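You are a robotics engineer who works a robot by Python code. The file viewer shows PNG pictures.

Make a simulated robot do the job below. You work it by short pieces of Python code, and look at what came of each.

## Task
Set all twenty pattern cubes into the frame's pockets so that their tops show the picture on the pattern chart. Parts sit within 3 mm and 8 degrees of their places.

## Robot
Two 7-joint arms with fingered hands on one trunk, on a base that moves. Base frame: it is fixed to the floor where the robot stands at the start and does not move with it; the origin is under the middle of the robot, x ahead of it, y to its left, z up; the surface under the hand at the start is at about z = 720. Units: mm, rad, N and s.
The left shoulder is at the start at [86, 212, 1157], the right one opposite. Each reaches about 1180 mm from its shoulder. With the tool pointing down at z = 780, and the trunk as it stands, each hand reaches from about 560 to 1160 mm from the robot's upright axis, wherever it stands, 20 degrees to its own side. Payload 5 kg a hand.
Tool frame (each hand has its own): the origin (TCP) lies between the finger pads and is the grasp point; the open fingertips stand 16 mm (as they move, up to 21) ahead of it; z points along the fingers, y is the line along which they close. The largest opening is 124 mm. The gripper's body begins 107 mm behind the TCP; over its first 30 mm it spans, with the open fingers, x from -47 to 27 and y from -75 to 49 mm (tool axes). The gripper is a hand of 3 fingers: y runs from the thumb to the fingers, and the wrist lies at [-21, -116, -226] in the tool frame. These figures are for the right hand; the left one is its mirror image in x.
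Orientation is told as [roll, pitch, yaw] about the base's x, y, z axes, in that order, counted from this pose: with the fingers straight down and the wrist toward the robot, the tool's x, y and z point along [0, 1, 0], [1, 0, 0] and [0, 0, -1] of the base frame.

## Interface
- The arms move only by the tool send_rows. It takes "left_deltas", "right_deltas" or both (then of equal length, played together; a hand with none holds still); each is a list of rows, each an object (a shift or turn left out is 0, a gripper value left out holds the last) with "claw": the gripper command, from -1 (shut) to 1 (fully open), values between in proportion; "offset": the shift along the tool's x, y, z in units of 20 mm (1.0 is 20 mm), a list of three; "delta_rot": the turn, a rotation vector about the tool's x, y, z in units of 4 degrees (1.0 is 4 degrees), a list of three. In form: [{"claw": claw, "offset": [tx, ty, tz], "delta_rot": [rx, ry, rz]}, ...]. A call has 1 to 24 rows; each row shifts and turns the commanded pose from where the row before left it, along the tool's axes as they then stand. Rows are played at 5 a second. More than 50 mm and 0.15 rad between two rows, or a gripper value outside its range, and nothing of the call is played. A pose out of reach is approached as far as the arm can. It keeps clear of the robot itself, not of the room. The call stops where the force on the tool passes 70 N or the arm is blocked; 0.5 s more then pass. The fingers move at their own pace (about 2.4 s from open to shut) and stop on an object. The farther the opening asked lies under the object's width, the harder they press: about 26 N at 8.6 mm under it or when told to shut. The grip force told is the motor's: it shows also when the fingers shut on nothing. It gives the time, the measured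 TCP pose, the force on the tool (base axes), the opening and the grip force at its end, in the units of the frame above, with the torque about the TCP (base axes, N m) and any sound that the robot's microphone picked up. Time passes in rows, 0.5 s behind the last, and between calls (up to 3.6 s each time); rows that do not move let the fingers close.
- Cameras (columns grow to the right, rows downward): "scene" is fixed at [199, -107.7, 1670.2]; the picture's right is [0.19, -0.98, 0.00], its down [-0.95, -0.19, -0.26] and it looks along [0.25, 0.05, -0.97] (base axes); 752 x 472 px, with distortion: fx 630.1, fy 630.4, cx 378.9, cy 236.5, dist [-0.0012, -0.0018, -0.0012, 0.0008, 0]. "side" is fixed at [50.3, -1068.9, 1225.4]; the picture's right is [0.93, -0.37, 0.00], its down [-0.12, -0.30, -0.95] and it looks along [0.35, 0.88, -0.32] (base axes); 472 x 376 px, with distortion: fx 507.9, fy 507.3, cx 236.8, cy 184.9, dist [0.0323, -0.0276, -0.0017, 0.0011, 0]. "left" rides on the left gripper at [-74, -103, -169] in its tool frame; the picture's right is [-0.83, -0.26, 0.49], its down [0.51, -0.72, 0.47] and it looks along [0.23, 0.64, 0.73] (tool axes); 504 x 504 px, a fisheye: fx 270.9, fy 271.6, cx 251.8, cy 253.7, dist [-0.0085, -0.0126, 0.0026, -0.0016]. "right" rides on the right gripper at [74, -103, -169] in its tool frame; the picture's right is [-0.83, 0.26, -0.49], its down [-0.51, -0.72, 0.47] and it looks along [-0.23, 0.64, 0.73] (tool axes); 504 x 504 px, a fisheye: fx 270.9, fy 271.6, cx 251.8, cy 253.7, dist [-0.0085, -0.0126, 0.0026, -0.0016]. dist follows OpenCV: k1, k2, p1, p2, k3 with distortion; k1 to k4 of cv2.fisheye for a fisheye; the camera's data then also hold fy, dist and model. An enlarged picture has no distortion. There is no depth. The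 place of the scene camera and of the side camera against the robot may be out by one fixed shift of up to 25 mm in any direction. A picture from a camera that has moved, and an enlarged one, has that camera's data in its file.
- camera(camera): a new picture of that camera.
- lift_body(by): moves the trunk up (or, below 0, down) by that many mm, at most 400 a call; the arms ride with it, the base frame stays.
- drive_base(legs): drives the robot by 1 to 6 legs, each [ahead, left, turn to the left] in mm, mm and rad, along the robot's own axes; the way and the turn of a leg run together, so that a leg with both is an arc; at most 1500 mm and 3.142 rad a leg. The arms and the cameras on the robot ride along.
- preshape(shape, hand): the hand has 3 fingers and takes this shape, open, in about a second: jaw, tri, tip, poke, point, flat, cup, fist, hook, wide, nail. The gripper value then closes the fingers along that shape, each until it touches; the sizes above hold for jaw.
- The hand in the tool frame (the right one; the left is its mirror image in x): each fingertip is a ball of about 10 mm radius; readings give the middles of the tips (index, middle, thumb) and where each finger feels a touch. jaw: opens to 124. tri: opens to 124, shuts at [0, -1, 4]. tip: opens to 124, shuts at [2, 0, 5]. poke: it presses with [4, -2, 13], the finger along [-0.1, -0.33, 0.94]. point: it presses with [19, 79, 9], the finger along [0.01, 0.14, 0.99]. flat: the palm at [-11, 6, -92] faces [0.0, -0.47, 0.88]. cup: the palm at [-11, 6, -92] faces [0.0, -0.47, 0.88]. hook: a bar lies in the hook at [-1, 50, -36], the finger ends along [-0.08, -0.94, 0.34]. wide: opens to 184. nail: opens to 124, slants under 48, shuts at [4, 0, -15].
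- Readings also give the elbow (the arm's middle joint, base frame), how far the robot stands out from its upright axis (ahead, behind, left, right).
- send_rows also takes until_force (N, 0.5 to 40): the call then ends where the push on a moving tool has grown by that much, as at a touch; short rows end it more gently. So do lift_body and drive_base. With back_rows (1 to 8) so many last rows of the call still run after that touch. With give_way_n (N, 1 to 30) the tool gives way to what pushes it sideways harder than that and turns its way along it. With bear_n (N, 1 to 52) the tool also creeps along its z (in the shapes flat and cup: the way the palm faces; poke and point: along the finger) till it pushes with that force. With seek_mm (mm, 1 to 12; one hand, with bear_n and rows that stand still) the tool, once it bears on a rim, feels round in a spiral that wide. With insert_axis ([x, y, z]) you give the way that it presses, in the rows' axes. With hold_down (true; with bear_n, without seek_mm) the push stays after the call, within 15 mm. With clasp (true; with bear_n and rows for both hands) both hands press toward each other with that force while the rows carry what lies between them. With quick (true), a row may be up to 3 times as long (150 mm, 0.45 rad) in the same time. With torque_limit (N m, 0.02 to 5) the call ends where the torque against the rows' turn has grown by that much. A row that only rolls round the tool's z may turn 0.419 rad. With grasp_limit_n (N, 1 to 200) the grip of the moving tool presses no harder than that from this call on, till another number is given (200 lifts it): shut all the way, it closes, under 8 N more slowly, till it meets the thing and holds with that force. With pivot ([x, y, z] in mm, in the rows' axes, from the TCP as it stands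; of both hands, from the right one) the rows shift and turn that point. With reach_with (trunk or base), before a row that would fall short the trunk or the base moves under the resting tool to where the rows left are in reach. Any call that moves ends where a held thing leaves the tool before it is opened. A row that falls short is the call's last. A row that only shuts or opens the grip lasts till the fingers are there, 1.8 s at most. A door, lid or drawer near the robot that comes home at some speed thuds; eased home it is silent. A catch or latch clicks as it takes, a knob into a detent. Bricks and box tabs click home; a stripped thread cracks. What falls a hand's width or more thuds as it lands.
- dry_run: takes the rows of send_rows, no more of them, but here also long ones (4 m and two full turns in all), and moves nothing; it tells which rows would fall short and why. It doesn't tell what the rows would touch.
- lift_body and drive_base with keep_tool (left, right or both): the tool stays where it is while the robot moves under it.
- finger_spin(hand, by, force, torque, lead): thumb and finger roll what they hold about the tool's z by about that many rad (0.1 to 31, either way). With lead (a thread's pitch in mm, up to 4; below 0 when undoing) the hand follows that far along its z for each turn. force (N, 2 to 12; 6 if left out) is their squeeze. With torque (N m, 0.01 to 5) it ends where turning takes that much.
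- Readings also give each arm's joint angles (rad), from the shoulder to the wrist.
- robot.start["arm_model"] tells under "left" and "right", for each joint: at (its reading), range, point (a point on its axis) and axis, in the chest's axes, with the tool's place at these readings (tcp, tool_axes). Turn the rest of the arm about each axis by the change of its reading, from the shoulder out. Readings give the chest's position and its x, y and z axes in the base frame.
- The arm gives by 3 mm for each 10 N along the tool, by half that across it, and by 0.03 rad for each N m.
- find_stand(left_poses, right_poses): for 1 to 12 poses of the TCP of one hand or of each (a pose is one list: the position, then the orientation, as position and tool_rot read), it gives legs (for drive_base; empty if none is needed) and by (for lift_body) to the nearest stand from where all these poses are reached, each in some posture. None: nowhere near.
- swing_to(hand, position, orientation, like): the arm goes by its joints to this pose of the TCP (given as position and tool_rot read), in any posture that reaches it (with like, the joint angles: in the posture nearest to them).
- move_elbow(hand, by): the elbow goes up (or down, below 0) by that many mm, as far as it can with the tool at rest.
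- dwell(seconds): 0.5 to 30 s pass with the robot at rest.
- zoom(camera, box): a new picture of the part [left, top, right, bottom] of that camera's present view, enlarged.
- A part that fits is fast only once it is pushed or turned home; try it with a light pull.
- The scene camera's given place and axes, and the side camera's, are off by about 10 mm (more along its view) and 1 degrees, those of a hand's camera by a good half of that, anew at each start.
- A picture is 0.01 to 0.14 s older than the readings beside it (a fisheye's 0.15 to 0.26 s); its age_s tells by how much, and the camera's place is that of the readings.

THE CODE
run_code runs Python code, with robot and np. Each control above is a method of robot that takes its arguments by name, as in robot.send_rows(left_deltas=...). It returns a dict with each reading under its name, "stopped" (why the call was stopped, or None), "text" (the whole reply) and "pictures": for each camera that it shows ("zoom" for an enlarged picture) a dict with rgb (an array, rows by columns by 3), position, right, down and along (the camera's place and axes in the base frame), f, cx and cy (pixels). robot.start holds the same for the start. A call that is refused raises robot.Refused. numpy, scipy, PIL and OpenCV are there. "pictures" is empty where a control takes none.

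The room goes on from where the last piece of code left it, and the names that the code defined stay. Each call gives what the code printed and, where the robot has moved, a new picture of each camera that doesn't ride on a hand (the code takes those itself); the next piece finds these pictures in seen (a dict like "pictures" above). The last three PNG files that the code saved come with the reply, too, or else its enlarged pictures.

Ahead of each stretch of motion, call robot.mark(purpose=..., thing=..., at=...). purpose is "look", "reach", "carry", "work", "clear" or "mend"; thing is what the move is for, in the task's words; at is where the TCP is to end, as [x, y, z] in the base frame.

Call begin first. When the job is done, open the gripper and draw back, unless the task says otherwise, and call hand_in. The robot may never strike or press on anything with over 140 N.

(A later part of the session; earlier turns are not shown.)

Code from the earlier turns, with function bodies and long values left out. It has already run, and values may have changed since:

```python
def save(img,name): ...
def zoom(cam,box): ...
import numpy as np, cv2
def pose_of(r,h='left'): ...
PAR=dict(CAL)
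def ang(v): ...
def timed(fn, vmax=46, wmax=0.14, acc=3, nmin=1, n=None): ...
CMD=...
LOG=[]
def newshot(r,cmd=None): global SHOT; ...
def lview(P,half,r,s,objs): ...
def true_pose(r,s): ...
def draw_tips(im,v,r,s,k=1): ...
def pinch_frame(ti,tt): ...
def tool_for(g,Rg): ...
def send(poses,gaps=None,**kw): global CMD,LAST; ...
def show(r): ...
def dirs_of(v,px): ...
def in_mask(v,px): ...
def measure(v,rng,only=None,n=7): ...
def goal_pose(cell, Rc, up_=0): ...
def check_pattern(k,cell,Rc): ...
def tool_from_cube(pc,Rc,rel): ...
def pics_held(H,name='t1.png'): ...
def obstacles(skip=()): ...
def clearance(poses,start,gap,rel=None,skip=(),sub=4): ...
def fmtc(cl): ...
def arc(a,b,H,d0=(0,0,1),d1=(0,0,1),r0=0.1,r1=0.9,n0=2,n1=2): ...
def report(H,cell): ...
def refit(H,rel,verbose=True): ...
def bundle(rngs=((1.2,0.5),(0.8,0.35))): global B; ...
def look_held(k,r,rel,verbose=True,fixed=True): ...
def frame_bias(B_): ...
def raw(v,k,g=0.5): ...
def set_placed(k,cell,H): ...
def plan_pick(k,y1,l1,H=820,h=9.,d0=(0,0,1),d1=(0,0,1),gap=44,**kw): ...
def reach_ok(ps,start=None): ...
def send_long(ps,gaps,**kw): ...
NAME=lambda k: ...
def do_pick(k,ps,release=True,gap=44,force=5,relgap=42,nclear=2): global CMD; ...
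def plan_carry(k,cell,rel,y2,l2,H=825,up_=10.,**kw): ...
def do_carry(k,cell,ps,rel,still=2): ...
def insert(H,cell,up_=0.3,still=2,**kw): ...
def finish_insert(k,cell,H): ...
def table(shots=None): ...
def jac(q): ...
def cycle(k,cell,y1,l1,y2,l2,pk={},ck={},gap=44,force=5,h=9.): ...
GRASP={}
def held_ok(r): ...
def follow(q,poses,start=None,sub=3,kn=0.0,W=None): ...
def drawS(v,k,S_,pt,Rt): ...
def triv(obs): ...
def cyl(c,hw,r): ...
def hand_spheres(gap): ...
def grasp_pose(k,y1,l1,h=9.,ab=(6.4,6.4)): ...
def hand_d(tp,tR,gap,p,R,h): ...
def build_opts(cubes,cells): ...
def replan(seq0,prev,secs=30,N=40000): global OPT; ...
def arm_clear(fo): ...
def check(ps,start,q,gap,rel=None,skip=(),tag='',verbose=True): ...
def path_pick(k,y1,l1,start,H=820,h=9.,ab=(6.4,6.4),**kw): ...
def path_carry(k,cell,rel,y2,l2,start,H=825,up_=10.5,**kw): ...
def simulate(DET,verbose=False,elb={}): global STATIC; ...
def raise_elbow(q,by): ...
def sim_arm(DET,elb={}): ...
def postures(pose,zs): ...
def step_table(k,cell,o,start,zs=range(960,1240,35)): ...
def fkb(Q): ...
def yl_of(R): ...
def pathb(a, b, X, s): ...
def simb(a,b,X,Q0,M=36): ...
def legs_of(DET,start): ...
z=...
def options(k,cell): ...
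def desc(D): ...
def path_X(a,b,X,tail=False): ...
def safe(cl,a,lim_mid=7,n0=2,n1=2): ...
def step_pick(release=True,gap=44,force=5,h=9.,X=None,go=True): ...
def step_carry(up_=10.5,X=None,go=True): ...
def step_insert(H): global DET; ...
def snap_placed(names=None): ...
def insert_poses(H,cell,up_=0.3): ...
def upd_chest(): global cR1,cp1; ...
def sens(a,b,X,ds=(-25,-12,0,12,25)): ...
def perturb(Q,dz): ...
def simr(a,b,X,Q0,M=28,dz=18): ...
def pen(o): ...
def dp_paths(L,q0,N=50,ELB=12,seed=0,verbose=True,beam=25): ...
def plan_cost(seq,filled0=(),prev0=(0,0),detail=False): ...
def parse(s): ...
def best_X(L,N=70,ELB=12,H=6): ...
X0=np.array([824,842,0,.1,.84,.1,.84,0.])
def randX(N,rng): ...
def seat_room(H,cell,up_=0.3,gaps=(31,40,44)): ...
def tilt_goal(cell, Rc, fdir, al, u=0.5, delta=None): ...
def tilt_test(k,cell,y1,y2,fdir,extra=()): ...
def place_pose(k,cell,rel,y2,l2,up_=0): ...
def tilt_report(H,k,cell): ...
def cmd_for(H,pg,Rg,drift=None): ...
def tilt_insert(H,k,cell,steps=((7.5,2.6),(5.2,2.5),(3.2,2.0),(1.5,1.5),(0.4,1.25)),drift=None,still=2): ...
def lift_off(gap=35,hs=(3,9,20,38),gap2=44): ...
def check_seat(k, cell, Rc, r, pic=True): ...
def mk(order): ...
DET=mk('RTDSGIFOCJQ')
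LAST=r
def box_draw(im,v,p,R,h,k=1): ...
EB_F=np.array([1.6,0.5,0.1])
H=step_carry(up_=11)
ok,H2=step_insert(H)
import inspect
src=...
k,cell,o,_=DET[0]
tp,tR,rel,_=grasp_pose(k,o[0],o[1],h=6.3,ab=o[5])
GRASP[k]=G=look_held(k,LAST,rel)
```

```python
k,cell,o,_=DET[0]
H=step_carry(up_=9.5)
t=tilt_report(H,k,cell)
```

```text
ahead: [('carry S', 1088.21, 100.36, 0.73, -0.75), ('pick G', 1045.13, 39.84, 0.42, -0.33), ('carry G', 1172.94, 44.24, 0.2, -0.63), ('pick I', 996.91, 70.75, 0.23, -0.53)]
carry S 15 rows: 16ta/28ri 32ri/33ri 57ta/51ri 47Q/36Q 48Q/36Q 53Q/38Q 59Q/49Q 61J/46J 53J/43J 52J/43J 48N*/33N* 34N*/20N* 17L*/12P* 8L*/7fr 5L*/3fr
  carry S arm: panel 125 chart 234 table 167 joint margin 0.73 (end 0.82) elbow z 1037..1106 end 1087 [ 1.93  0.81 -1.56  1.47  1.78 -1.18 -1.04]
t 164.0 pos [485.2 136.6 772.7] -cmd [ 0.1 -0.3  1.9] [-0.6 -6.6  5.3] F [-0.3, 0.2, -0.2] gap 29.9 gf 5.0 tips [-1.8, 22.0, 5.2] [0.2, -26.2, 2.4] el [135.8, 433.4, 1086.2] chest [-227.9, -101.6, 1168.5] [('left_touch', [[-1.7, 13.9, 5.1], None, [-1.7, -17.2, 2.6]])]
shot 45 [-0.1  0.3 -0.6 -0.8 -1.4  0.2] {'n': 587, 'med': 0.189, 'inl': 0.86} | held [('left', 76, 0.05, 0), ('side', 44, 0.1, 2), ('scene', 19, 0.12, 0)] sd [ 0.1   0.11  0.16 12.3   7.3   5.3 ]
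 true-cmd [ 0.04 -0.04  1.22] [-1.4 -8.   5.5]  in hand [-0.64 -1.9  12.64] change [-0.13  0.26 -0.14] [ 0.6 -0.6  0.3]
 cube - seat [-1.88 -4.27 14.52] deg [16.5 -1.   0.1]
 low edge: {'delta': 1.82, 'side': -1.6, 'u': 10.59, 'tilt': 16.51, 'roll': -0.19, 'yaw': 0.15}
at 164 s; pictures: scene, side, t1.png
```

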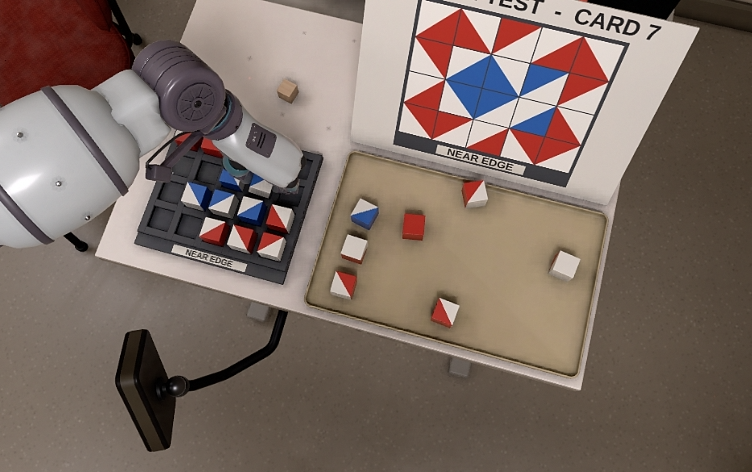

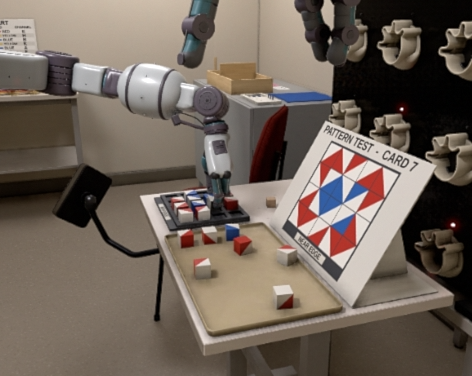

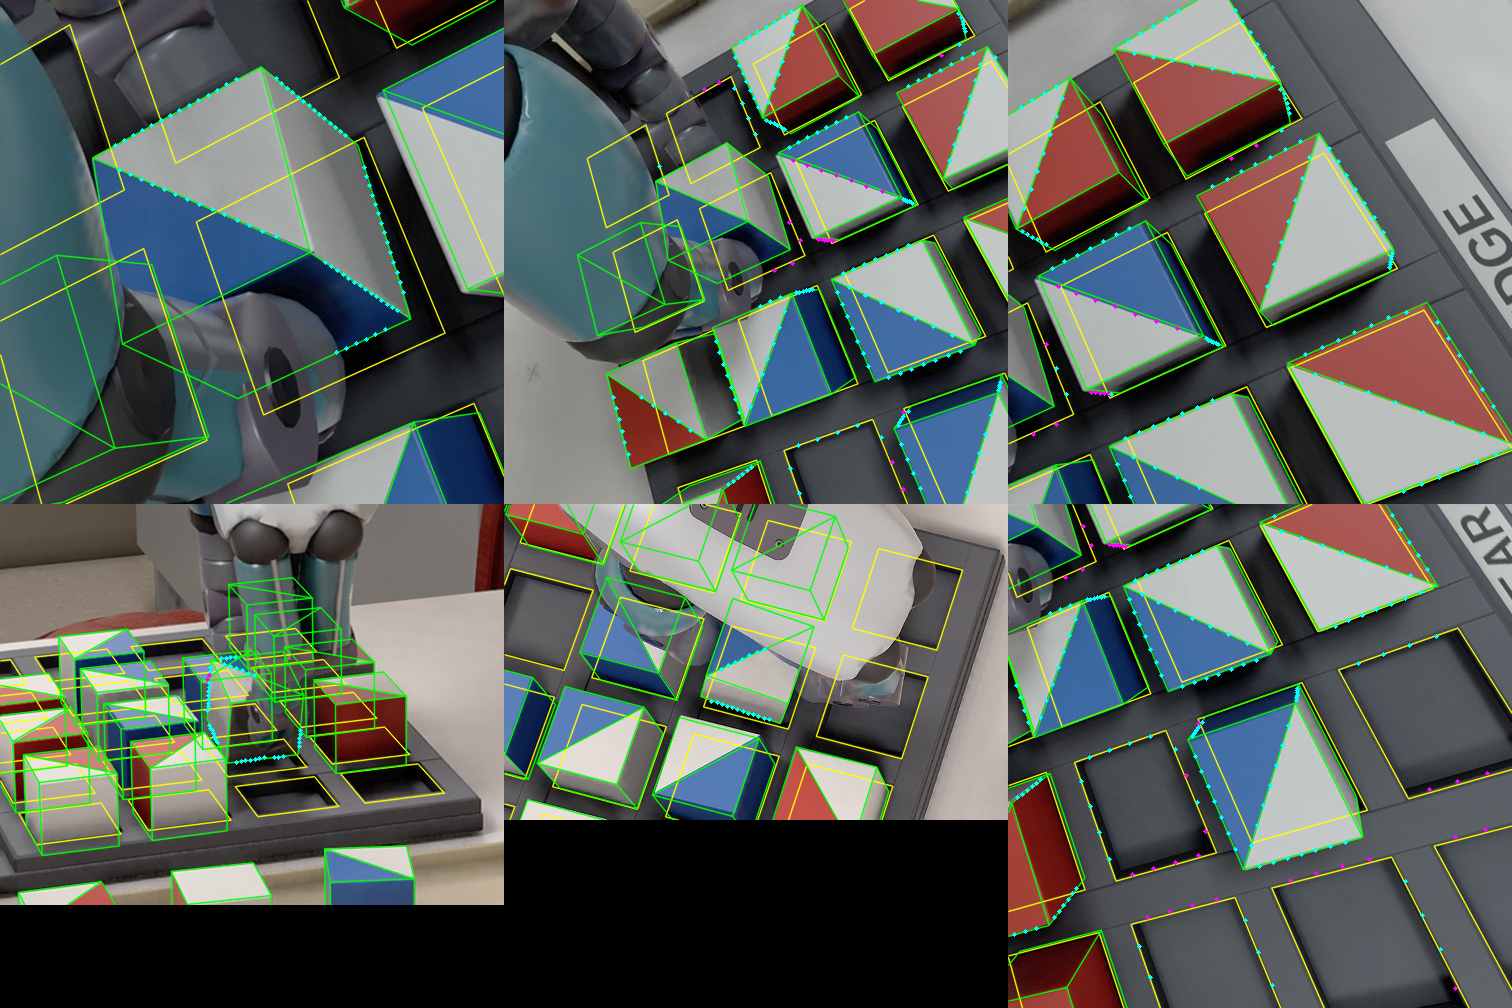

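```python
for l in LOG:
    s=l['shot']
    if ('shot',s) not in PAR: continue
    r=l.get('r')
    if r is None: print(l.keys()); break
    pt,Rt=true_pose(r,s); cmd=l['cmd']
    if pt[1]>50 and pt[2]<790: print(s,pt.round(0),round(ang(Rt[:,1])),(pt-cmd[0]).round(2),(pose_of(r)[0]-cmd[0]).round(2))
```

```text
5 [536. 186. 774.] -91 [-0.36  0.54  3.99] [-0.3   1.56  1.51]
6 [536. 186. 774.] -91 [-0.36  0.59  4.01] [-0.3   1.56  1.51]
7 [536. 187. 771.] -92 [-0.98  0.73  1.54] [-0.6   1.36  1.71]
8 [539. 187. 755.] -92 [ 0.13 -0.07  0.57] [ 1.13 -0.27  1.07]
10 [395. 106. 765.] -92 [ 0.29  0.48 -0.18] [ 0.46  0.66 -0.18]
11 [395. 104. 757.] -91 [ 1.83 -1.1   0.02] [ 0.54 -1.29  0.46]
13 [439. 101. 765.] -92 [ 0.85 -0.88  0.08] [0.08 0.05 0.61]
14 [438. 102. 756.] -91 [ 1.27 -0.95 -0.58] [ 0.86 -0.69  0.01]
16 [537. 146. 765.] -2 [1.73 0.1  0.22] [ 1.5  -1.42  0.21]
17 [537. 145. 756.] -2 [3.27 1.15 0.76] [ 2.06 -0.75  0.89]
19 [442. 157. 766.] -1 [1.16 0.15 0.31] [ 1.36 -0.46  0.15]
20 [442. 159. 755.] -2 [1.3  2.03 0.32] [1.49 1.33 1.07]
22 [446. 206. 765.] -1 [1.32 0.04 0.07] [ 1.19 -0.8  -0.24]
23 [445. 208. 755.] -2 [1.55 0.51 0.31] [ 1.47 -0.58  0.13]
25 [484. 190. 769.] -93 [0.41 0.05 0.36] [ 0.89 -0.24  0.72]
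26 [485. 190. 758.] -94 [1.03 0.09 0.52] [ 1.36 -0.46  0.68]
28 [399. 197. 767.] -91 [ 0.37  1.01 -0.7 ] [-0.12  0.19 -0.11]
29 [400. 196. 758.] -91 [ 0.93 -0.08 -0.13] [ 1.63 -0.27 -0.22]
31 [390. 152. 774.] -1 [ 1.25 -1.54  1.56] [ 1.42 -3.41  2.21]
32 [388. 155. 763.] -1 [ 1.52 -0.27  1.  ] [ 1.67 -1.47  1.41]
35 [535. 283. 768.] -94 [ 0.93  1.16 -0.15] [ 2.15 -0.27  0.21]
36 [535. 282. 758.] -95 [1.46 1.03 0.1 ] [1.74 0.15 0.3 ]
37 [607. 112. 749.] 7 [3.57 2.45 1.49] [3.87 1.99 1.98]
38 [541. 238. 770.] 0 [1.96 0.86 0.24] [2.45 0.65 0.2 ]
39 [540. 237. 760.] 0 [ 2.2   1.25 -0.09] [ 2.29 -0.71  0.26]
41 [450. 253. 765.] -1 [ 1.11  1.6  -0.04] [2.09 0.18 0.48]
42 [450. 250. 754.] -1 [ 1.48  0.6  -0.55] [ 1.44 -0.69 -0.94]
45 [485. 137. 772.] -91 [ 0.04 -0.04  1.22] [ 0.11 -0.34  1.87]
at 164 s; pictures: none, as the robot has not moved
```

```python
upd_chest()
H2,t=tilt_insert(H,k,cell,drift=np.array([0.5,-0.3,-0.4]))
```

```text
panel 181.0
t 165.6 pos [488.  136.3 760.7] -cmd [ 1.9 -0.5 -0.3] [ 0.4 -4.6  0.7] F [0.5, -0.3, 0.1] gap 29.9 gf 4.5 tips [-1.8, 22.0, 5.2] [0.2, -26.2, 2.4] el [138.6, 434.9, 1080.2] chest [-228.1, -101.7, 1168.5] [('left_touch', [[-1.5, 14.0, 4.8], None, [-1.7, -17.1, 3.0]])]
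 mean force [-0.05, 0.16, 0.01]
shot 46 [-0.3  0.8  0.2 -0.5 -3.  -1.2] {'n': 528, 'med': 0.192, 'inl': 0.87} | held [('left', 64, 0.03, 0), ('side', 25, 0.11, 1), ('scene', 10, 0.07, 0)] sd [ 0.11  0.11  0.21 13.69  9.99  5.31]
 true-cmd [ 1.64  0.22 -0.05] [-0.1 -7.6 -0.4]  in hand [-0.75 -2.06 12.34] change [-0.11 -0.17 -0.3 ] [ 0.1 -0.2 -0. ]
 low edge: {'delta': 2.05, 'side': 0.83, 'u': -0.17, 'tilt': 16.15, 'roll': -0.22, 'yaw': -0.28}
at 166 s; pictures: scene, side, t1.png
```

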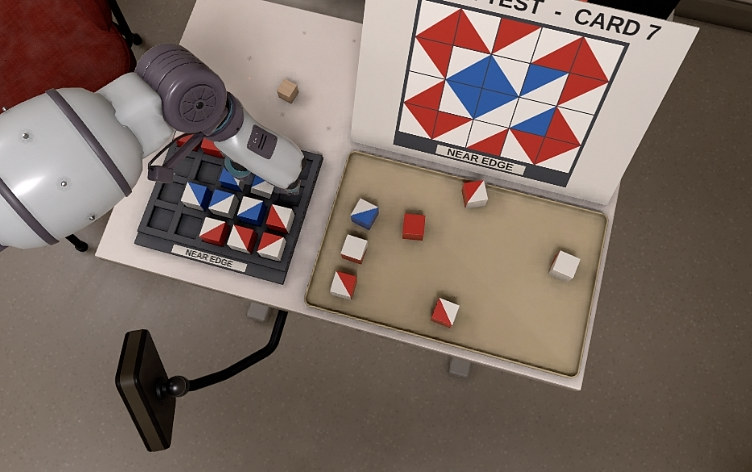

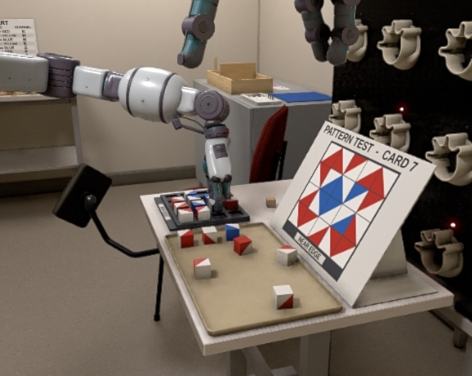

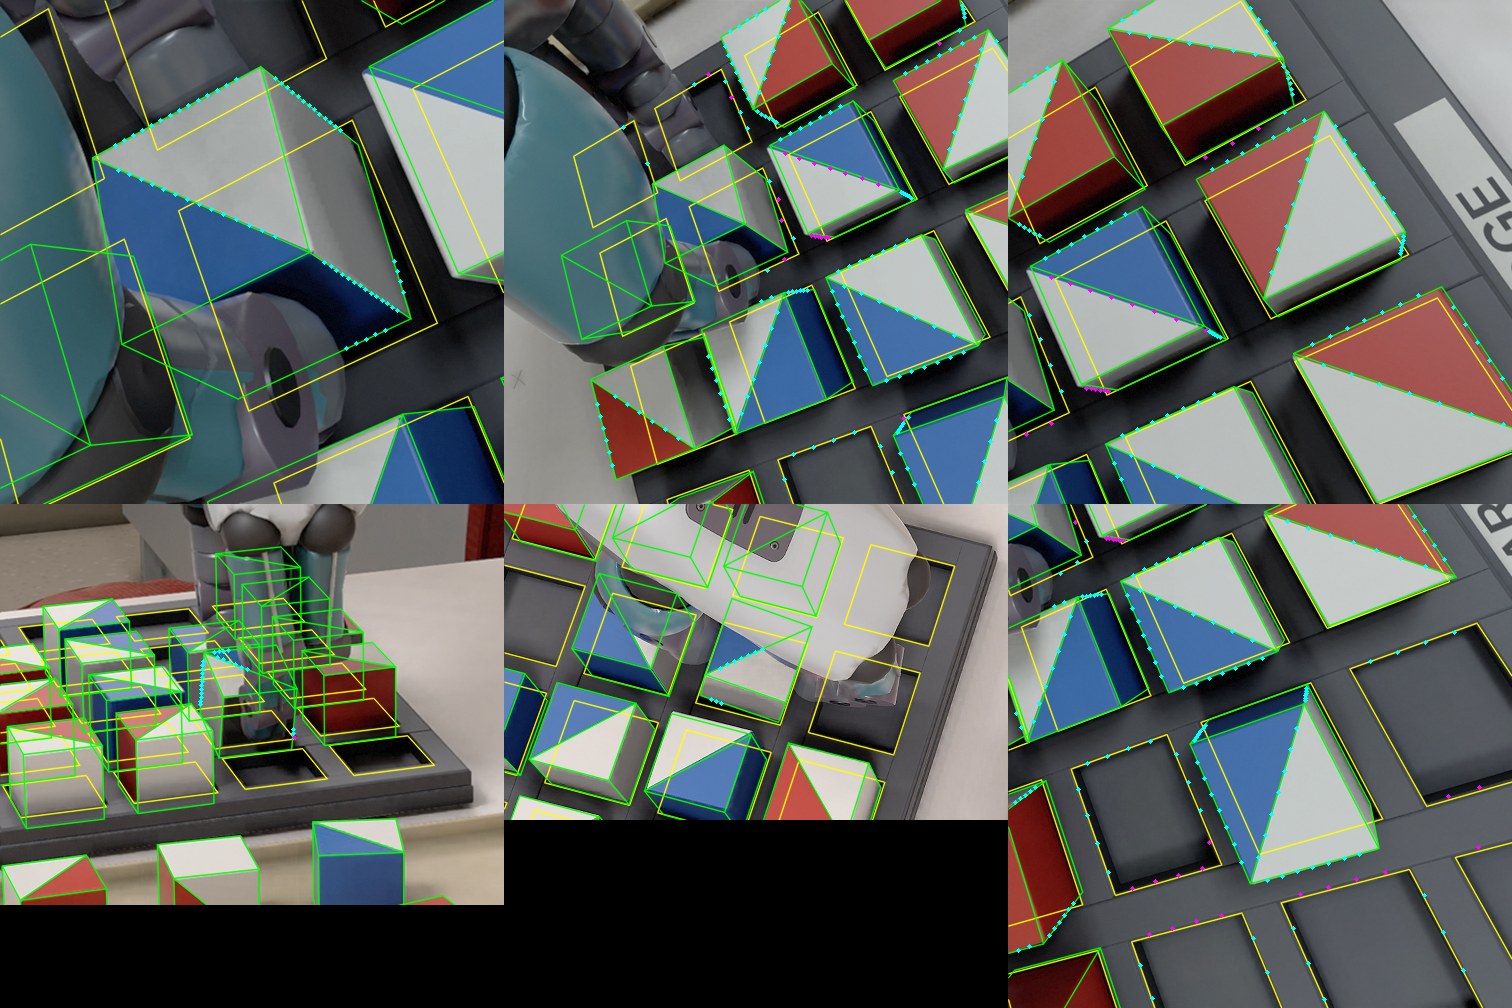

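```python
r=lift_off()
Cs=check_seat(k,cell,H2['Rc'],r)
```

```text
t 167.9 pos [487.5 134.7 799.5] -cmd [ 1.4 -2.1  0.5] [ 0.4 -6.5  0.3] F [-0.5, -1.0, 0.2] gap 42.6 gf 0.0 tips [-0.6, 31.1, 4.7] [0.1, -32.6, 2.6] el [134.2, 438.2, 1100.0] chest [-228.3, -101.7, 1168.0] []
 after release S [ 0.67 -1.09  0.04] [-1.   0.6 -0.5] [('side', 41, 0.04), ('scene', 39, 0.05)]
at 168 s; pictures: scene, side, t1.png
```

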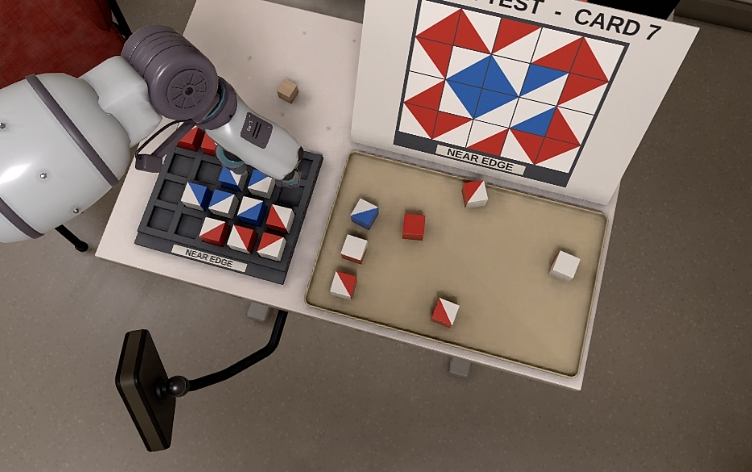

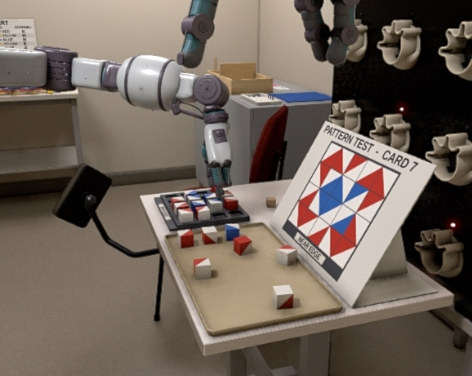

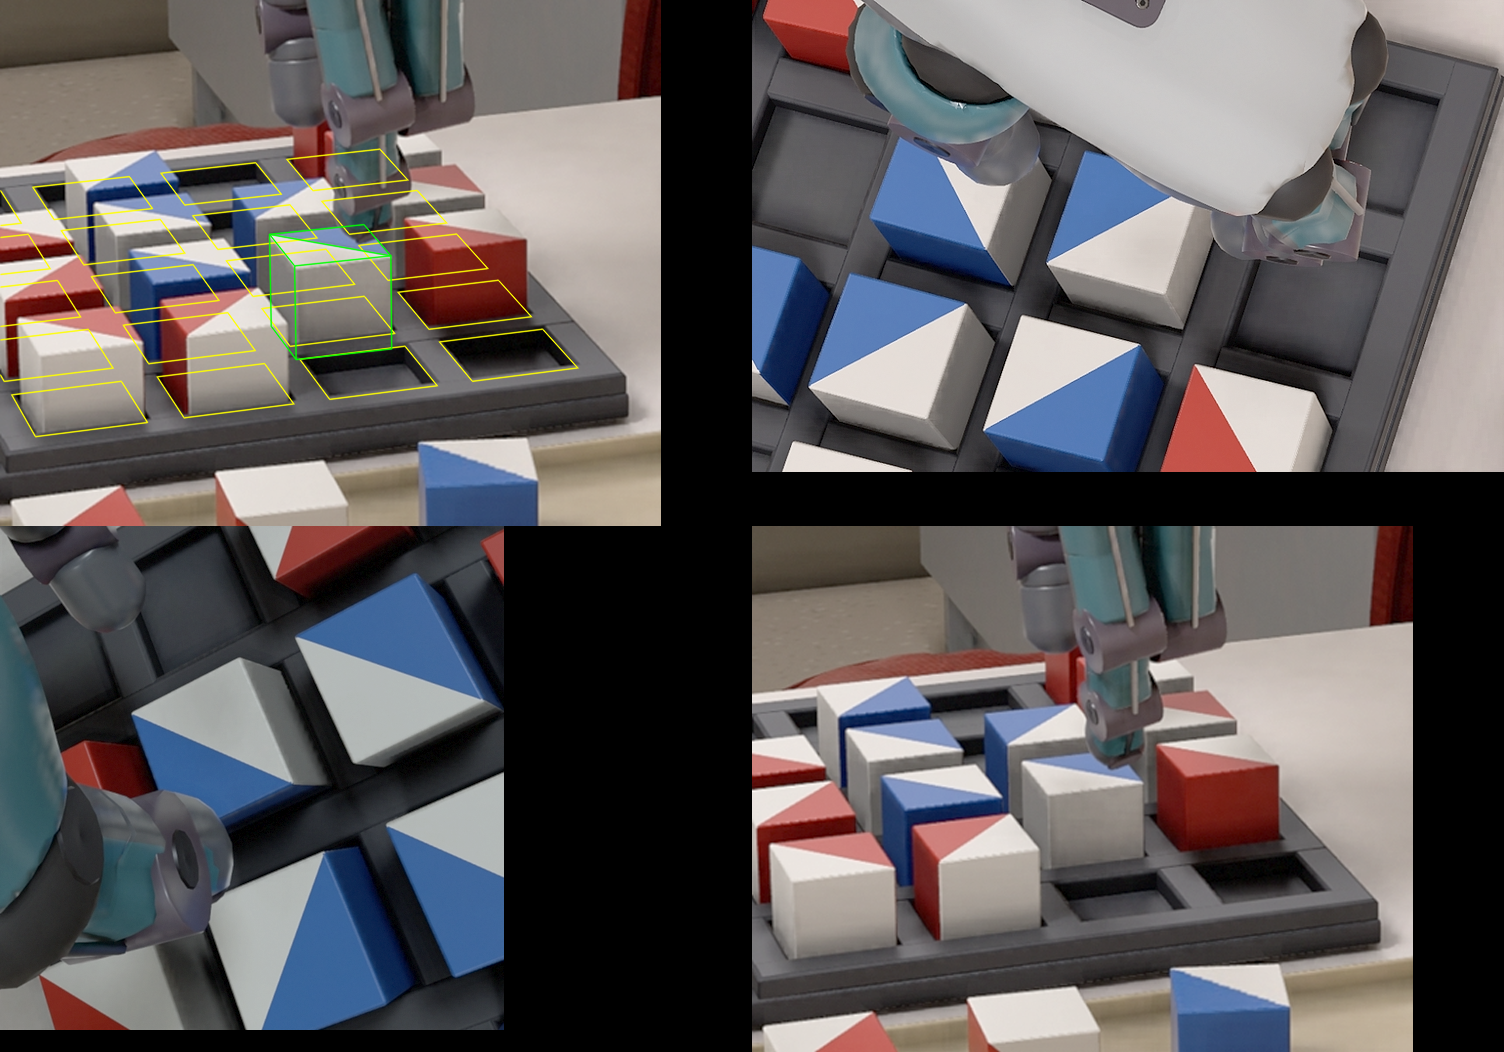

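```python
set_placed(k,cell,Cs); DET=DET[1:]
upd_chest()
vs=snap_placed()
print(DET[0])
step_pick(release=False,go=False)
```

```text
M* (3, 4) [ 0.83 -0.85] 0.0 {'n': 48, 'med': 0.027, 'inl': 1.0}
  N* (2, 4) [0.09 0.23] 0.7 {'n': 57, 'med': 0.04, 'inl': 1.0}
  P* (2, 3) [0.89 0.44] 0.6 {'n': 48, 'med': 0.021, 'inl': 0.94}
  A* (2, 2) [-0.02  0.59] -0.3 {'n': 48, 'med': 0.048, 'inl': 1.0}
  L* (1, 2) [0.56 0.35] -0.6 {'n': 31, 'med': 0.02, 'inl': 1.0}
  B* (3, 2) [ 0.16 -0.71] 0.6 {'n': 48, 'med': 0.041, 'inl': 1.0}
  E* (3, 3) [-0.16  0.69] -0.2 {'n': 57, 'med': 0.031, 'inl': 1.0}
  D* (2, 1) [ 0.04 -0.72] 0.0 {'n': 57, 'med': 0.034, 'inl': 0.98}
  S* (1, 3) [ 0.85 -0.9 ] -0.1 {'n': 32, 'med': 0.014, 'inl': 1.0}
('G', (2, 0), (5, 40, -4, -50, 0, (6.4, 6.4), 0, (9, 9)), 0)
 ahead: [('pick G', 1028.46, 33.57, 0.47, -0.29), ('carry G', 1163.8, 37.55, 0.24, -0.64), ('pick I', 987.79, 61.42, 0.26, -0.55), ('carry I', 1111.2, 57.75, 0.3, -0.29)]
pick G 21 rows: 24S* 40S* 69S* 97S* 99 99 99 91ch 84ch 79ch 75ch 73ch 73ch 75ch 78ch 72F 68G 54G 25G 5G 4G
  pick G arm: panel 38 chart 191 table 86 joint margin 0.58 (end 0.62) elbow z 1013..1123 end 1013 [ 1.73  0.8  -1.6   1.89  0.43 -0.68  1.96]
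at 168 s; pictures: 518_zoom.png, 519_zoom.png, 520_zoom.png
```

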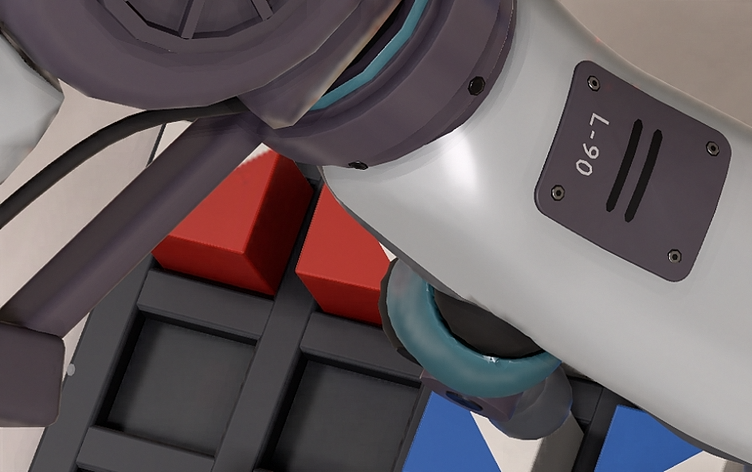

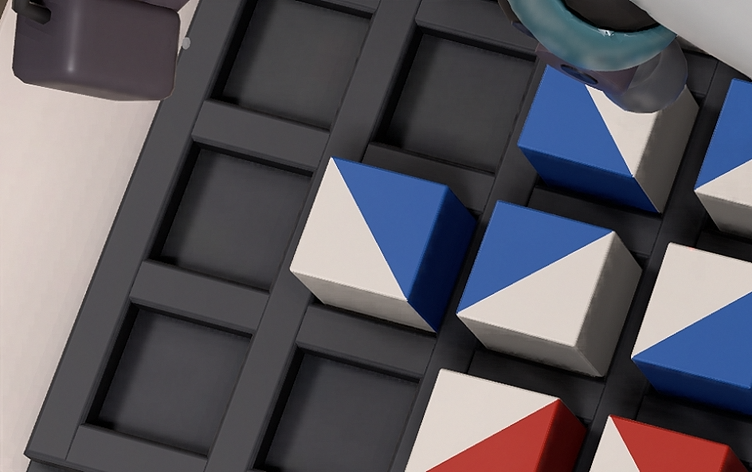

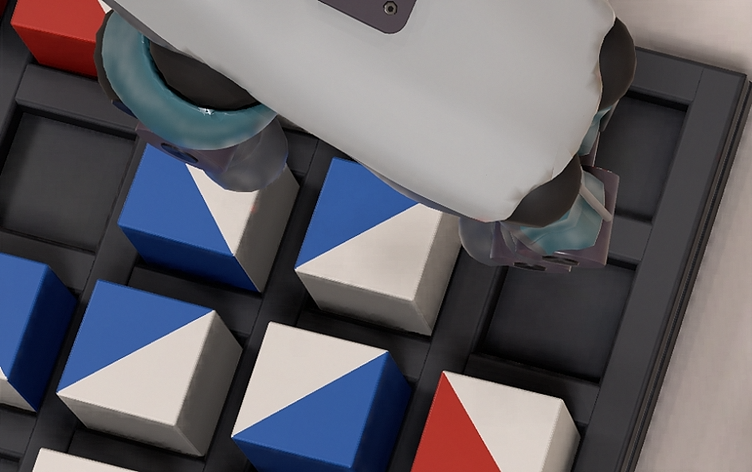

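```python
G=step_pick(release=False)
```

```text
ahead: [('pick G', 1028.46, 33.57, 0.47, -0.29), ('carry G', 1163.8, 37.55, 0.24, -0.64), ('pick I', 987.79, 61.42, 0.26, -0.55), ('carry I', 1111.2, 57.75, 0.3, -0.29)]
pick G 21 rows: 24S* 40S* 69S* 97S* 99 99 99 91ch 84ch 79ch 75ch 73ch 73ch 75ch 78ch 72F 68G 54G 25G 5G 4G
  pick G arm: panel 38 chart 191 table 86 joint margin 0.58 (end 0.62) elbow z 1013..1123 end 1013 [ 1.73  0.8  -1.6   1.89  0.43 -0.68  1.96]
t 174.0 pos [466.2 -87.9 747.4] -cmd [ 0.9  2.1 -0.8] [-3.4 -6.2 -1.7] F [0.3, -0.2, -0.4] gap 28.1 gf 5.6 tips [-2.3, 22.1, 5.6] [0.4, -25.4, 2.7] el [105.6, 429.7, 993.5] chest [-227.0, -100.8, 1169.5] [('left_touch', [[-2.0, 14.2, 4.7], None, [-0.3, -18.2, 4.2]])]
shot 48 [ 0.5  0.1  0.6 -0.2 -0.3 -1. ] {'n': 103, 'med': 0.105, 'inl': 0.99} | held [('left', 56, 0.06, 0), ('side', 40, 0.11, 0), ('scene', 12, 0.04, 0)] sd [ 0.15  0.15  0.14 10.44 12.61  8.8 ]
 true-cmd [ 1.38  2.22 -0.26] [-3.6 -6.4 -2.7]  in hand [-3.49 -2.56 13.42] change [-1.81 -0.19  0.51] [0.9 1.  0.1]
at 174 s; pictures: scene, side, 527_zoom.png, 528_zoom.png, 529_zoom.png
```

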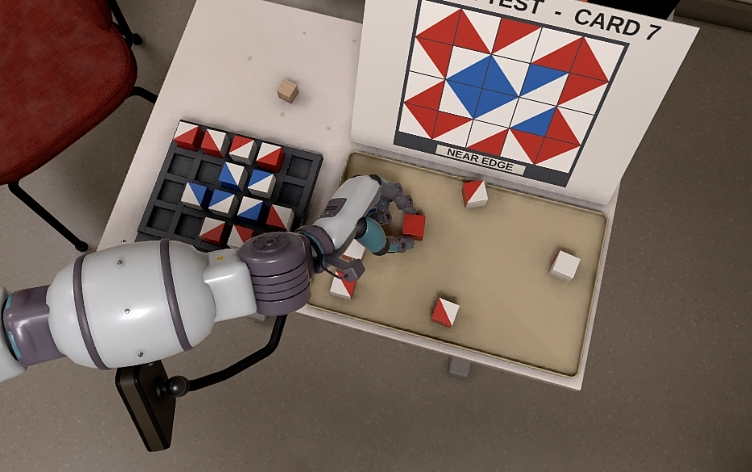

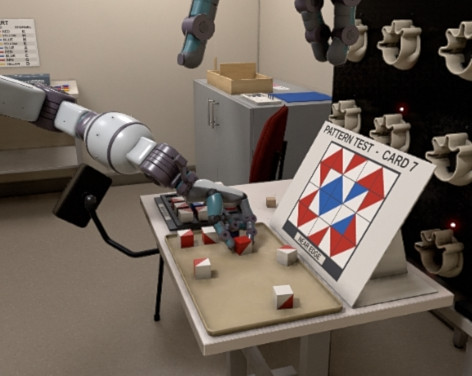

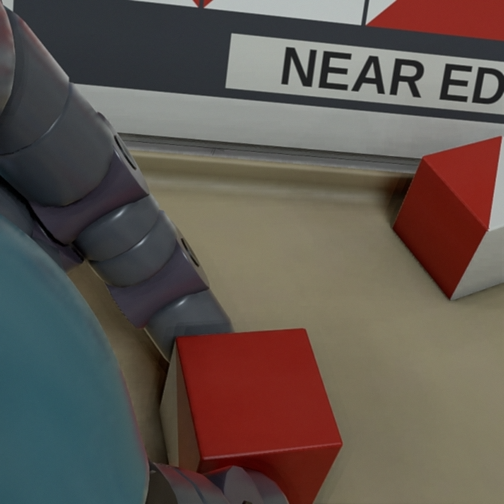

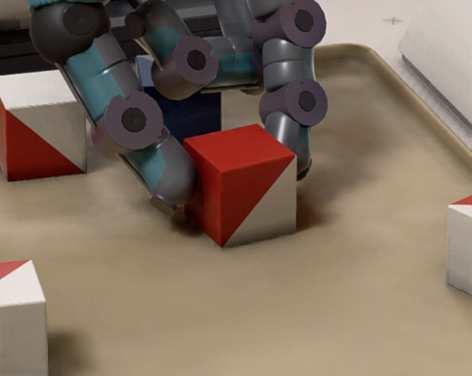

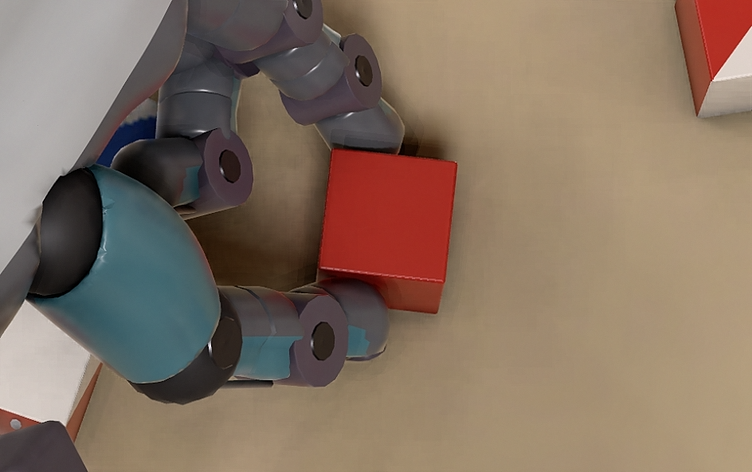

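```python
upd_chest()
print(arm_clear([LAST['left_joint angles']]).round(1), LAST['left_force'], LAST['left_joint angles'])
step_carry(up_=11,go=False)
z=zoom('side',[20,100,220,260]); save(z['rgb'],'t1.png')
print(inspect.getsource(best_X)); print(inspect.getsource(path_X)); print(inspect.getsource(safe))
```

```text
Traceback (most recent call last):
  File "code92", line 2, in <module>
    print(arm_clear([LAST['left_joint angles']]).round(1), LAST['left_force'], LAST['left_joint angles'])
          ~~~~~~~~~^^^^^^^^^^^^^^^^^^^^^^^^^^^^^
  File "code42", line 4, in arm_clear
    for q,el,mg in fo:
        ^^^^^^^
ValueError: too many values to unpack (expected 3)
at 174 s; pictures: none, as the robot has not moved
```

```python
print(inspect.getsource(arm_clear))
print(arm_clear(follow(LAST['left_joint angles'],[tuple(CMD)],tuple(CMD))).round(1), LAST['left_force'], LAST['left_joint angles'])
step_carry(up_=11,go=False)
z=zoom('side',[20,100,220,260]); save(z['rgb'],'t1.png')
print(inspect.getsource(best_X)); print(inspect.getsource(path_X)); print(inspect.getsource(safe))
```

```text
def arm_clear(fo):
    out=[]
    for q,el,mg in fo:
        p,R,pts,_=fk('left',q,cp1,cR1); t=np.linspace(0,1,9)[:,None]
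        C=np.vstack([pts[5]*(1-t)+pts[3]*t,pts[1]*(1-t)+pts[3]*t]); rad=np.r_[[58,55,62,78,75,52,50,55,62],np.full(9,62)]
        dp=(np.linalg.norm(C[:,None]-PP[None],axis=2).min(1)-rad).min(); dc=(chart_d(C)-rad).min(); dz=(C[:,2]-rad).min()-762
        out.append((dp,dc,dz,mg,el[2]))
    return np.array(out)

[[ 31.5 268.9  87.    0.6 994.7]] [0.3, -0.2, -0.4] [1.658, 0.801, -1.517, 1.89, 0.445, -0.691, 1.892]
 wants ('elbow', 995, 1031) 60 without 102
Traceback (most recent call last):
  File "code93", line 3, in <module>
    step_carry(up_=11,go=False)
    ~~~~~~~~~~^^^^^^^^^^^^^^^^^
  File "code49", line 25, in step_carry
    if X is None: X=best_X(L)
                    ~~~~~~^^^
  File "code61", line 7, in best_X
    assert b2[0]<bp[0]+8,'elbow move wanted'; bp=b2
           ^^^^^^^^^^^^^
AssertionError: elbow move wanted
at 174 s; pictures: none, as the robot has not moved
```

```python
k,cell,o,_=DET[0]; rel=GRASP[k]['rel']; L=legs_of(DET,tuple(CMD))[1:]
tp,tR=place_pose(k,cell,rel,o[2],o[3],11); b=(tp-EB_F,tR); L[0]=(L[0][0],tuple(CMD),b)
import time; t0=time.time()
b1=dp_paths(L,LAST['left_joint angles'],N=80,ELB=12); print(time.time()-t0)
b2=dp_paths(L,LAST['left_joint angles'],N=120,ELB=1000,beam=60); print(time.time()-t0)
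```

```text
cost 111.7299952621249
('elbow', 995, 1031)
('carry G', [850.0, 845.0, -23.0], [1173.29, 38.78, 182.96, 0.19, -0.64, 13.58, 53.04])
('pick I', [825.0, 886.0, 33.0], [983.77, 58.49, 150.75, 0.23, -0.55, 16.22, 26.49])
('carry I', [871.0, 903.0, 35.0], [1097.08, 54.4, 131.82, 0.43, -0.25, 24.01, 2.78])
('pick F', [824.0, 842.0, 0.0], [1037.26, 94.94, 131.3, 0.35, -0.37, 9.0, 58.7])
('carry F', [824.0, 842.0, 0.0], [1031.85, 135.48, 131.16, 0.47, -1.13, 7.59, 26.08])
('pick O', [824.0, 842.0, 0.0], [1047.22, 88.51, 243.64, 0.44, -0.83, 8.24, 59.62])
('carry O', [824.0, 842.0, 0.0], [1036.2, 94.23, 243.49, 0.46, -0.86, 8.97, 19.91])
('pick C', [862.0, 890.0, -18.0], [1039.45, 87.3, 123.74, 0.35, -0.49, 17.11, 86.44])
('carry C', [824.0, 842.0, 0.0], [1109.99, 56.11, 123.41, 0.32, -0.77, 11.33, 15.08])
('pick J', [824.0, 842.0, 0.0], [1051.75, 42.19, 218.15, 0.34, -0.25, 7.86, 43.06])
('carry J', [824.0, 842.0, 0.0], [1148.27, 43.86, 136.96, 0.35, -0.25, 12.78, 69.64])
('pick Q', [824.0, 842.0, 0.0], [1076.68, 117.02, 131.81, 0.4, -1.32, 8.81, 42.45])
('carry Q', [824.0, 842.0, 0.0], [1138.18, 118.73, 165.68, 0.4, -0.72, 12.15, 22.46])
14.299506425857544
cost 150.90331760093088
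('carry G', [824.0, 842.0, 0.0], [1129.51, 21.77, 182.97, 0.4, -0.68, 12.79, 43.27])
('pick I', [837.0, 866.0, -18.0], [971.81, 44.49, 150.65, 0.42, -0.57, 16.09, 32.06])
('carry I', [908.0, 845.0, 33.0], [1097.39, 42.85, 150.37, 0.41, -0.36, 21.07, 7.74])
('pick F', [824.0, 842.0, 0.0], [1038.2, 94.94, 131.3, 0.35, -0.37, 9.0, 58.86])
('carry F', [824.0, 842.0, 0.0], [1032.53, 136.25, 131.16, 0.46, -1.12, 7.59, 26.05])
('pick O', [824.0, 842.0, 0.0], [1048.34, 89.05, 243.64, 0.44, -0.83, 8.24, 59.7])
('carry O', [824.0, 842.0, 0.0], [1036.82, 94.78, 243.49, 0.46, -0.86, 8.97, 19.88])
('pick C', [824.0, 842.0, 0.0], [1037.14, 81.97, 123.56, 0.38, -0.41, 16.07, 92.61])
('carry C', [824.0, 842.0, 0.0], [1109.03, 56.11, 123.41, 0.32, -0.77, 11.33, 15.06])
('pick J', [827.0, 842.0, 0.0], [1050.84, 41.77, 218.16, 0.34, -0.25, 7.95, 43.68])
('carry J', [832.0, 843.0, -14.0], [1144.51, 43.55, 136.96, 0.37, -0.26, 13.0, 66.87])
('pick Q', [824.0, 842.0, 0.0], [1072.24, 114.88, 131.81, 0.4, -1.33, 8.81, 42.44])
('carry Q', [824.0, 842.0, 0.0], [1135.4, 116.59, 165.68, 0.4, -0.73, 12.15, 22.59])
20.639272928237915
at 174 s; pictures: none, as the robot has not moved
```

```python
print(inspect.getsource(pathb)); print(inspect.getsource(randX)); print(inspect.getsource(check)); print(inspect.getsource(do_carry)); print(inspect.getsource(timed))
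for X in ([824,842,0],[870,870,0],[900,900,0],[850,845,30],[850,845,-25]):
    ps=path_X(tuple(CMD),b,X,tail=True); a=arm_clear(follow(LAST['left_joint angles'],ps,tuple(CMD)))
    print(X,a[:,0].round().astype(int).tolist(),a[:,3].min().round(2),a[-1,4].round())
```

```text
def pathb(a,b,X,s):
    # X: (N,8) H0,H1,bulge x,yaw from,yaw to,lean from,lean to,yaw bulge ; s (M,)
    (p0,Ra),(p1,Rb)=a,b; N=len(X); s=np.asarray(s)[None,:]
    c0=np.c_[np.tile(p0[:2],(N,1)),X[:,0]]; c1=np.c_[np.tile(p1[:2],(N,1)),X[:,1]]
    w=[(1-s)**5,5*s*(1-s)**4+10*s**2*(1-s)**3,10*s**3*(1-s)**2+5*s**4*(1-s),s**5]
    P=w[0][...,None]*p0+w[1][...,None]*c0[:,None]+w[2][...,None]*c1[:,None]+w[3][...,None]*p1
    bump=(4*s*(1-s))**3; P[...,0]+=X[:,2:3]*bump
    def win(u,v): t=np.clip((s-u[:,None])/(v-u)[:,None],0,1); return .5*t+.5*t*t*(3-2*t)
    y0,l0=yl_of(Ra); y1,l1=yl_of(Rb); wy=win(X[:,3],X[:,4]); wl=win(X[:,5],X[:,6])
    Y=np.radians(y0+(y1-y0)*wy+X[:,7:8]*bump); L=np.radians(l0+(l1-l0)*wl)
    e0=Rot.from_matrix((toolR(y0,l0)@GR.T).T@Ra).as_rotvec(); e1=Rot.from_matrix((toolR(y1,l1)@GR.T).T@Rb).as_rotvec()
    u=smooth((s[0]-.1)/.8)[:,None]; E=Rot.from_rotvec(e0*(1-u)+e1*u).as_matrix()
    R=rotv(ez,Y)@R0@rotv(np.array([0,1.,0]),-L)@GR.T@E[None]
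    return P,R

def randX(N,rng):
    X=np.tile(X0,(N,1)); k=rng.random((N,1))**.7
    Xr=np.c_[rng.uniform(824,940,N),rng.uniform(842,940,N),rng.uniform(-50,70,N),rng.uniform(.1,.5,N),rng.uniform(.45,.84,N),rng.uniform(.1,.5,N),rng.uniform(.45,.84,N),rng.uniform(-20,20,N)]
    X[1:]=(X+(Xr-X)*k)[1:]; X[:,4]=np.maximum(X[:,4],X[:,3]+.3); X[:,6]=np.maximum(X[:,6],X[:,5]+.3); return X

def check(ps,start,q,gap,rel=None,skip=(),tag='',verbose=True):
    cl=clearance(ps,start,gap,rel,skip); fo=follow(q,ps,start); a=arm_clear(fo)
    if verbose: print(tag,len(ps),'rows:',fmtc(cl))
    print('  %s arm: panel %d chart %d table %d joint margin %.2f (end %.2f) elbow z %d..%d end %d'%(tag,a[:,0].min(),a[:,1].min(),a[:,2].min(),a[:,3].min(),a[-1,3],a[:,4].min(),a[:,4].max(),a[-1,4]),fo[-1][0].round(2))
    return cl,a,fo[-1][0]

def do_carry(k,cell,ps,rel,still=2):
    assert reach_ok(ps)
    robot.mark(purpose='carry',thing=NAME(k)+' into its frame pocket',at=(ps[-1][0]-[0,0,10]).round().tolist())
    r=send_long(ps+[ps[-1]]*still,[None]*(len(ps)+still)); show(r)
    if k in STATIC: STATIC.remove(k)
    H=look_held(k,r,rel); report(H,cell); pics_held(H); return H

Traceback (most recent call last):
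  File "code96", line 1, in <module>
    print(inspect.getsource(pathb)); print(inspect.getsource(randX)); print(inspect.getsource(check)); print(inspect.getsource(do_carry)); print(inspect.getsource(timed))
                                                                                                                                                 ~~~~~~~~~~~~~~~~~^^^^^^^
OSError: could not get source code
at 174 s; pictures: none, as the robot has not moved
```

```python
print(X0)
rng=np.random.default_rng(1); N=1500
Xs=np.c_[rng.uniform(824,940,N),rng.uniform(842,940,N),rng.uniform(-60,90,N),rng.uniform(.1,.5,N),rng.uniform(.45,.84,N),rng.uniform(.02,.4,N),rng.uniform(.4,.84,N),rng.uniform(-30,30,N)]
Xs[:,4]=np.maximum(Xs[:,4],Xs[:,3]+.3); Xs[:,6]=np.maximum(Xs[:,6],Xs[:,5]+.3)
o=simr(tuple(CMD),b,Xs,np.tile(LAST['left_joint angles'],(N,1)))
print({f:np.percentile(o[f],[0,50,90,100]).round(2) for f in ('dp','mg','rows','el','spread')})
sc=pen(o)+o['rows']*.5
for i in np.argsort(sc)[:8]:
    ps=path_X(tuple(CMD),b,Xs[i],tail=True); a=arm_clear(follow(LAST['left_joint angles'],ps,tuple(CMD)))
    print(Xs[i].round(2).tolist(),a[:,0].round().astype(int).tolist(),a[:,3].min().round(2),a[-1,4].round())
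ps=path_X(tuple(CMD),b,X0,tail=True); a=arm_clear(follow(LAST['left_joint angles'],ps,tuple(CMD))); print(a[:,0].round().astype(int).tolist(),a[:,4].round())
```

```text
[824.   842.     0.     0.1    0.84   0.1    0.84   0.  ]
{'dp': array([21.77, 21.77, 21.77, 21.77]), 'mg': array([-0.22,  0.26,  0.36,  0.42]), 'rows': array([13.22, 17.61, 19.19, 21.05]), 'el': array([1107.89, 1144.93, 1161.49, 1173.66]), 'spread': array([31.34, 42.74, 54.52, 89.57])}
[899.85, 847.14, 17.96, 0.2, 0.72, 0.03, 0.83, 5.76] [41, 65, 110, 141, 163, 179, 190, 194, 192, 186, 175, 160, 140, 113, 95, 87, 85] 0.44 1135.0
[858.45, 893.94, 31.05, 0.13, 0.47, 0.03, 0.83, -0.13] [41, 71, 110, 139, 162, 179, 189, 195, 196, 192, 183, 169, 144, 114, 94, 87, 84] 0.44 1133.0
[864.99, 846.76, 83.97, 0.27, 0.64, 0.04, 0.84, 15.54] [41, 70, 107, 134, 158, 178, 192, 201, 204, 201, 190, 171, 147, 117, 96, 89, 86] 0.44 1138.0
[852.48, 843.38, 0.59, 0.15, 0.45, 0.04, 0.73, 10.59] [41, 68, 99, 123, 143, 157, 168, 174, 175, 172, 164, 151, 133, 117, 98, 90, 88] 0.32 1143.0
[868.76, 855.57, 51.66, 0.22, 0.62, 0.07, 0.84, 15.55] [41, 64, 103, 130, 153, 171, 185, 193, 196, 192, 182, 166, 145, 116, 95, 87, 85] 0.42 1135.0
[848.69, 910.58, -7.8, 0.15, 0.8, 0.06, 0.82, -1.49] [41, 68, 104, 131, 152, 167, 178, 185, 187, 186, 180, 166, 141, 113, 93, 86, 83] 0.42 1130.0
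[882.04, 862.98, -36.42, 0.42, 0.73, 0.06, 0.78, -6.79] [41, 64, 105, 133, 152, 165, 173, 176, 175, 170, 162, 148, 130, 112, 93, 86, 83] 0.38 1130.0
[880.13, 859.87, -45.35, 0.44, 0.74, 0.03, 0.75, -8.71] [41, 72, 110, 137, 155, 167, 174, 176, 173, 166, 156, 143, 126, 113, 95, 87, 85] 0.36 1134.0
[41, 63, 93, 116, 132, 144, 152, 156, 156, 152, 144, 131, 110, 93, 85, 83] [1003. 1024. 1054. 1078. 1097. 1113. 1126. 1136. 1144. 1149. 1152. 1152. 1147. 1136. 1131. 1129.]
at 174 s; pictures: none, as the robot has not moved
```

```python
H=step_carry(up_=11,X=X0)
seat_room(H,DET[0][1])
```

```text
carry G 16 rows: 9F/42F 23F/35F 39F/27F 39F/28F 42F/26F 47J/29F 54N*/41N* 49N*/29N* 50N*/30N* 51P*/32S* 50A*/33A* 46D*/30D* 37D*/21D* 20D*/11D* 11D*/9fr 9D*/5fr
  carry G arm: panel 41 chart 276 table 102 joint margin 0.44 (end 0.48) elbow z 1002..1152 end 1129 [ 2.1   0.91 -2.05  1.96  0.31 -1.52  1.04]
t 177.7 pos [450.5 279.2 768. ] -cmd [ 0.1  0.4 -0.2] [-2.3 -4.7  1.9] F [-0.2, -0.4, -1.1] gap 26.9 gf 4.5 tips [-2.3, 22.1, 5.6] [0.4, -25.4, 2.7] el [108.6, 466.8, 1131.8] chest [-227.1, -100.7, 1169.2] [('left_touch', [[-2.4, 13.0, 4.8], None, [-1.1, -18.4, 4.6]])]
shot 49 [ 0.8 -0.7 -0.1 -1.   1.9  1.5] {'n': 436, 'med': 0.061, 'inl': 0.93} | held [('left', 53, 0.04, 0), ('side', 47, 0.08, 3), ('scene', 41, 0.05, 1)] sd [0.14 0.17 0.14 8.38 8.39 9.32]
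 true-cmd [ 0.87 -0.35 -0.33] [-3.3 -2.8  3.4]  in hand [-3.85 -2.5  13.29] change [-0.36  0.06 -0.12] [-0.4 -0.8 -0.3]
 cube - seat [-0.67 -1.23 10.35] deg [-1.  -0.6  0. ]
 room at seat [(31, '8fr', np.float64(8.2)), (40, '7fr', np.float64(7.9)), (44, '7fr', np.float64(7.8))]
at 178 s; pictures: scene, side, t1.png
```

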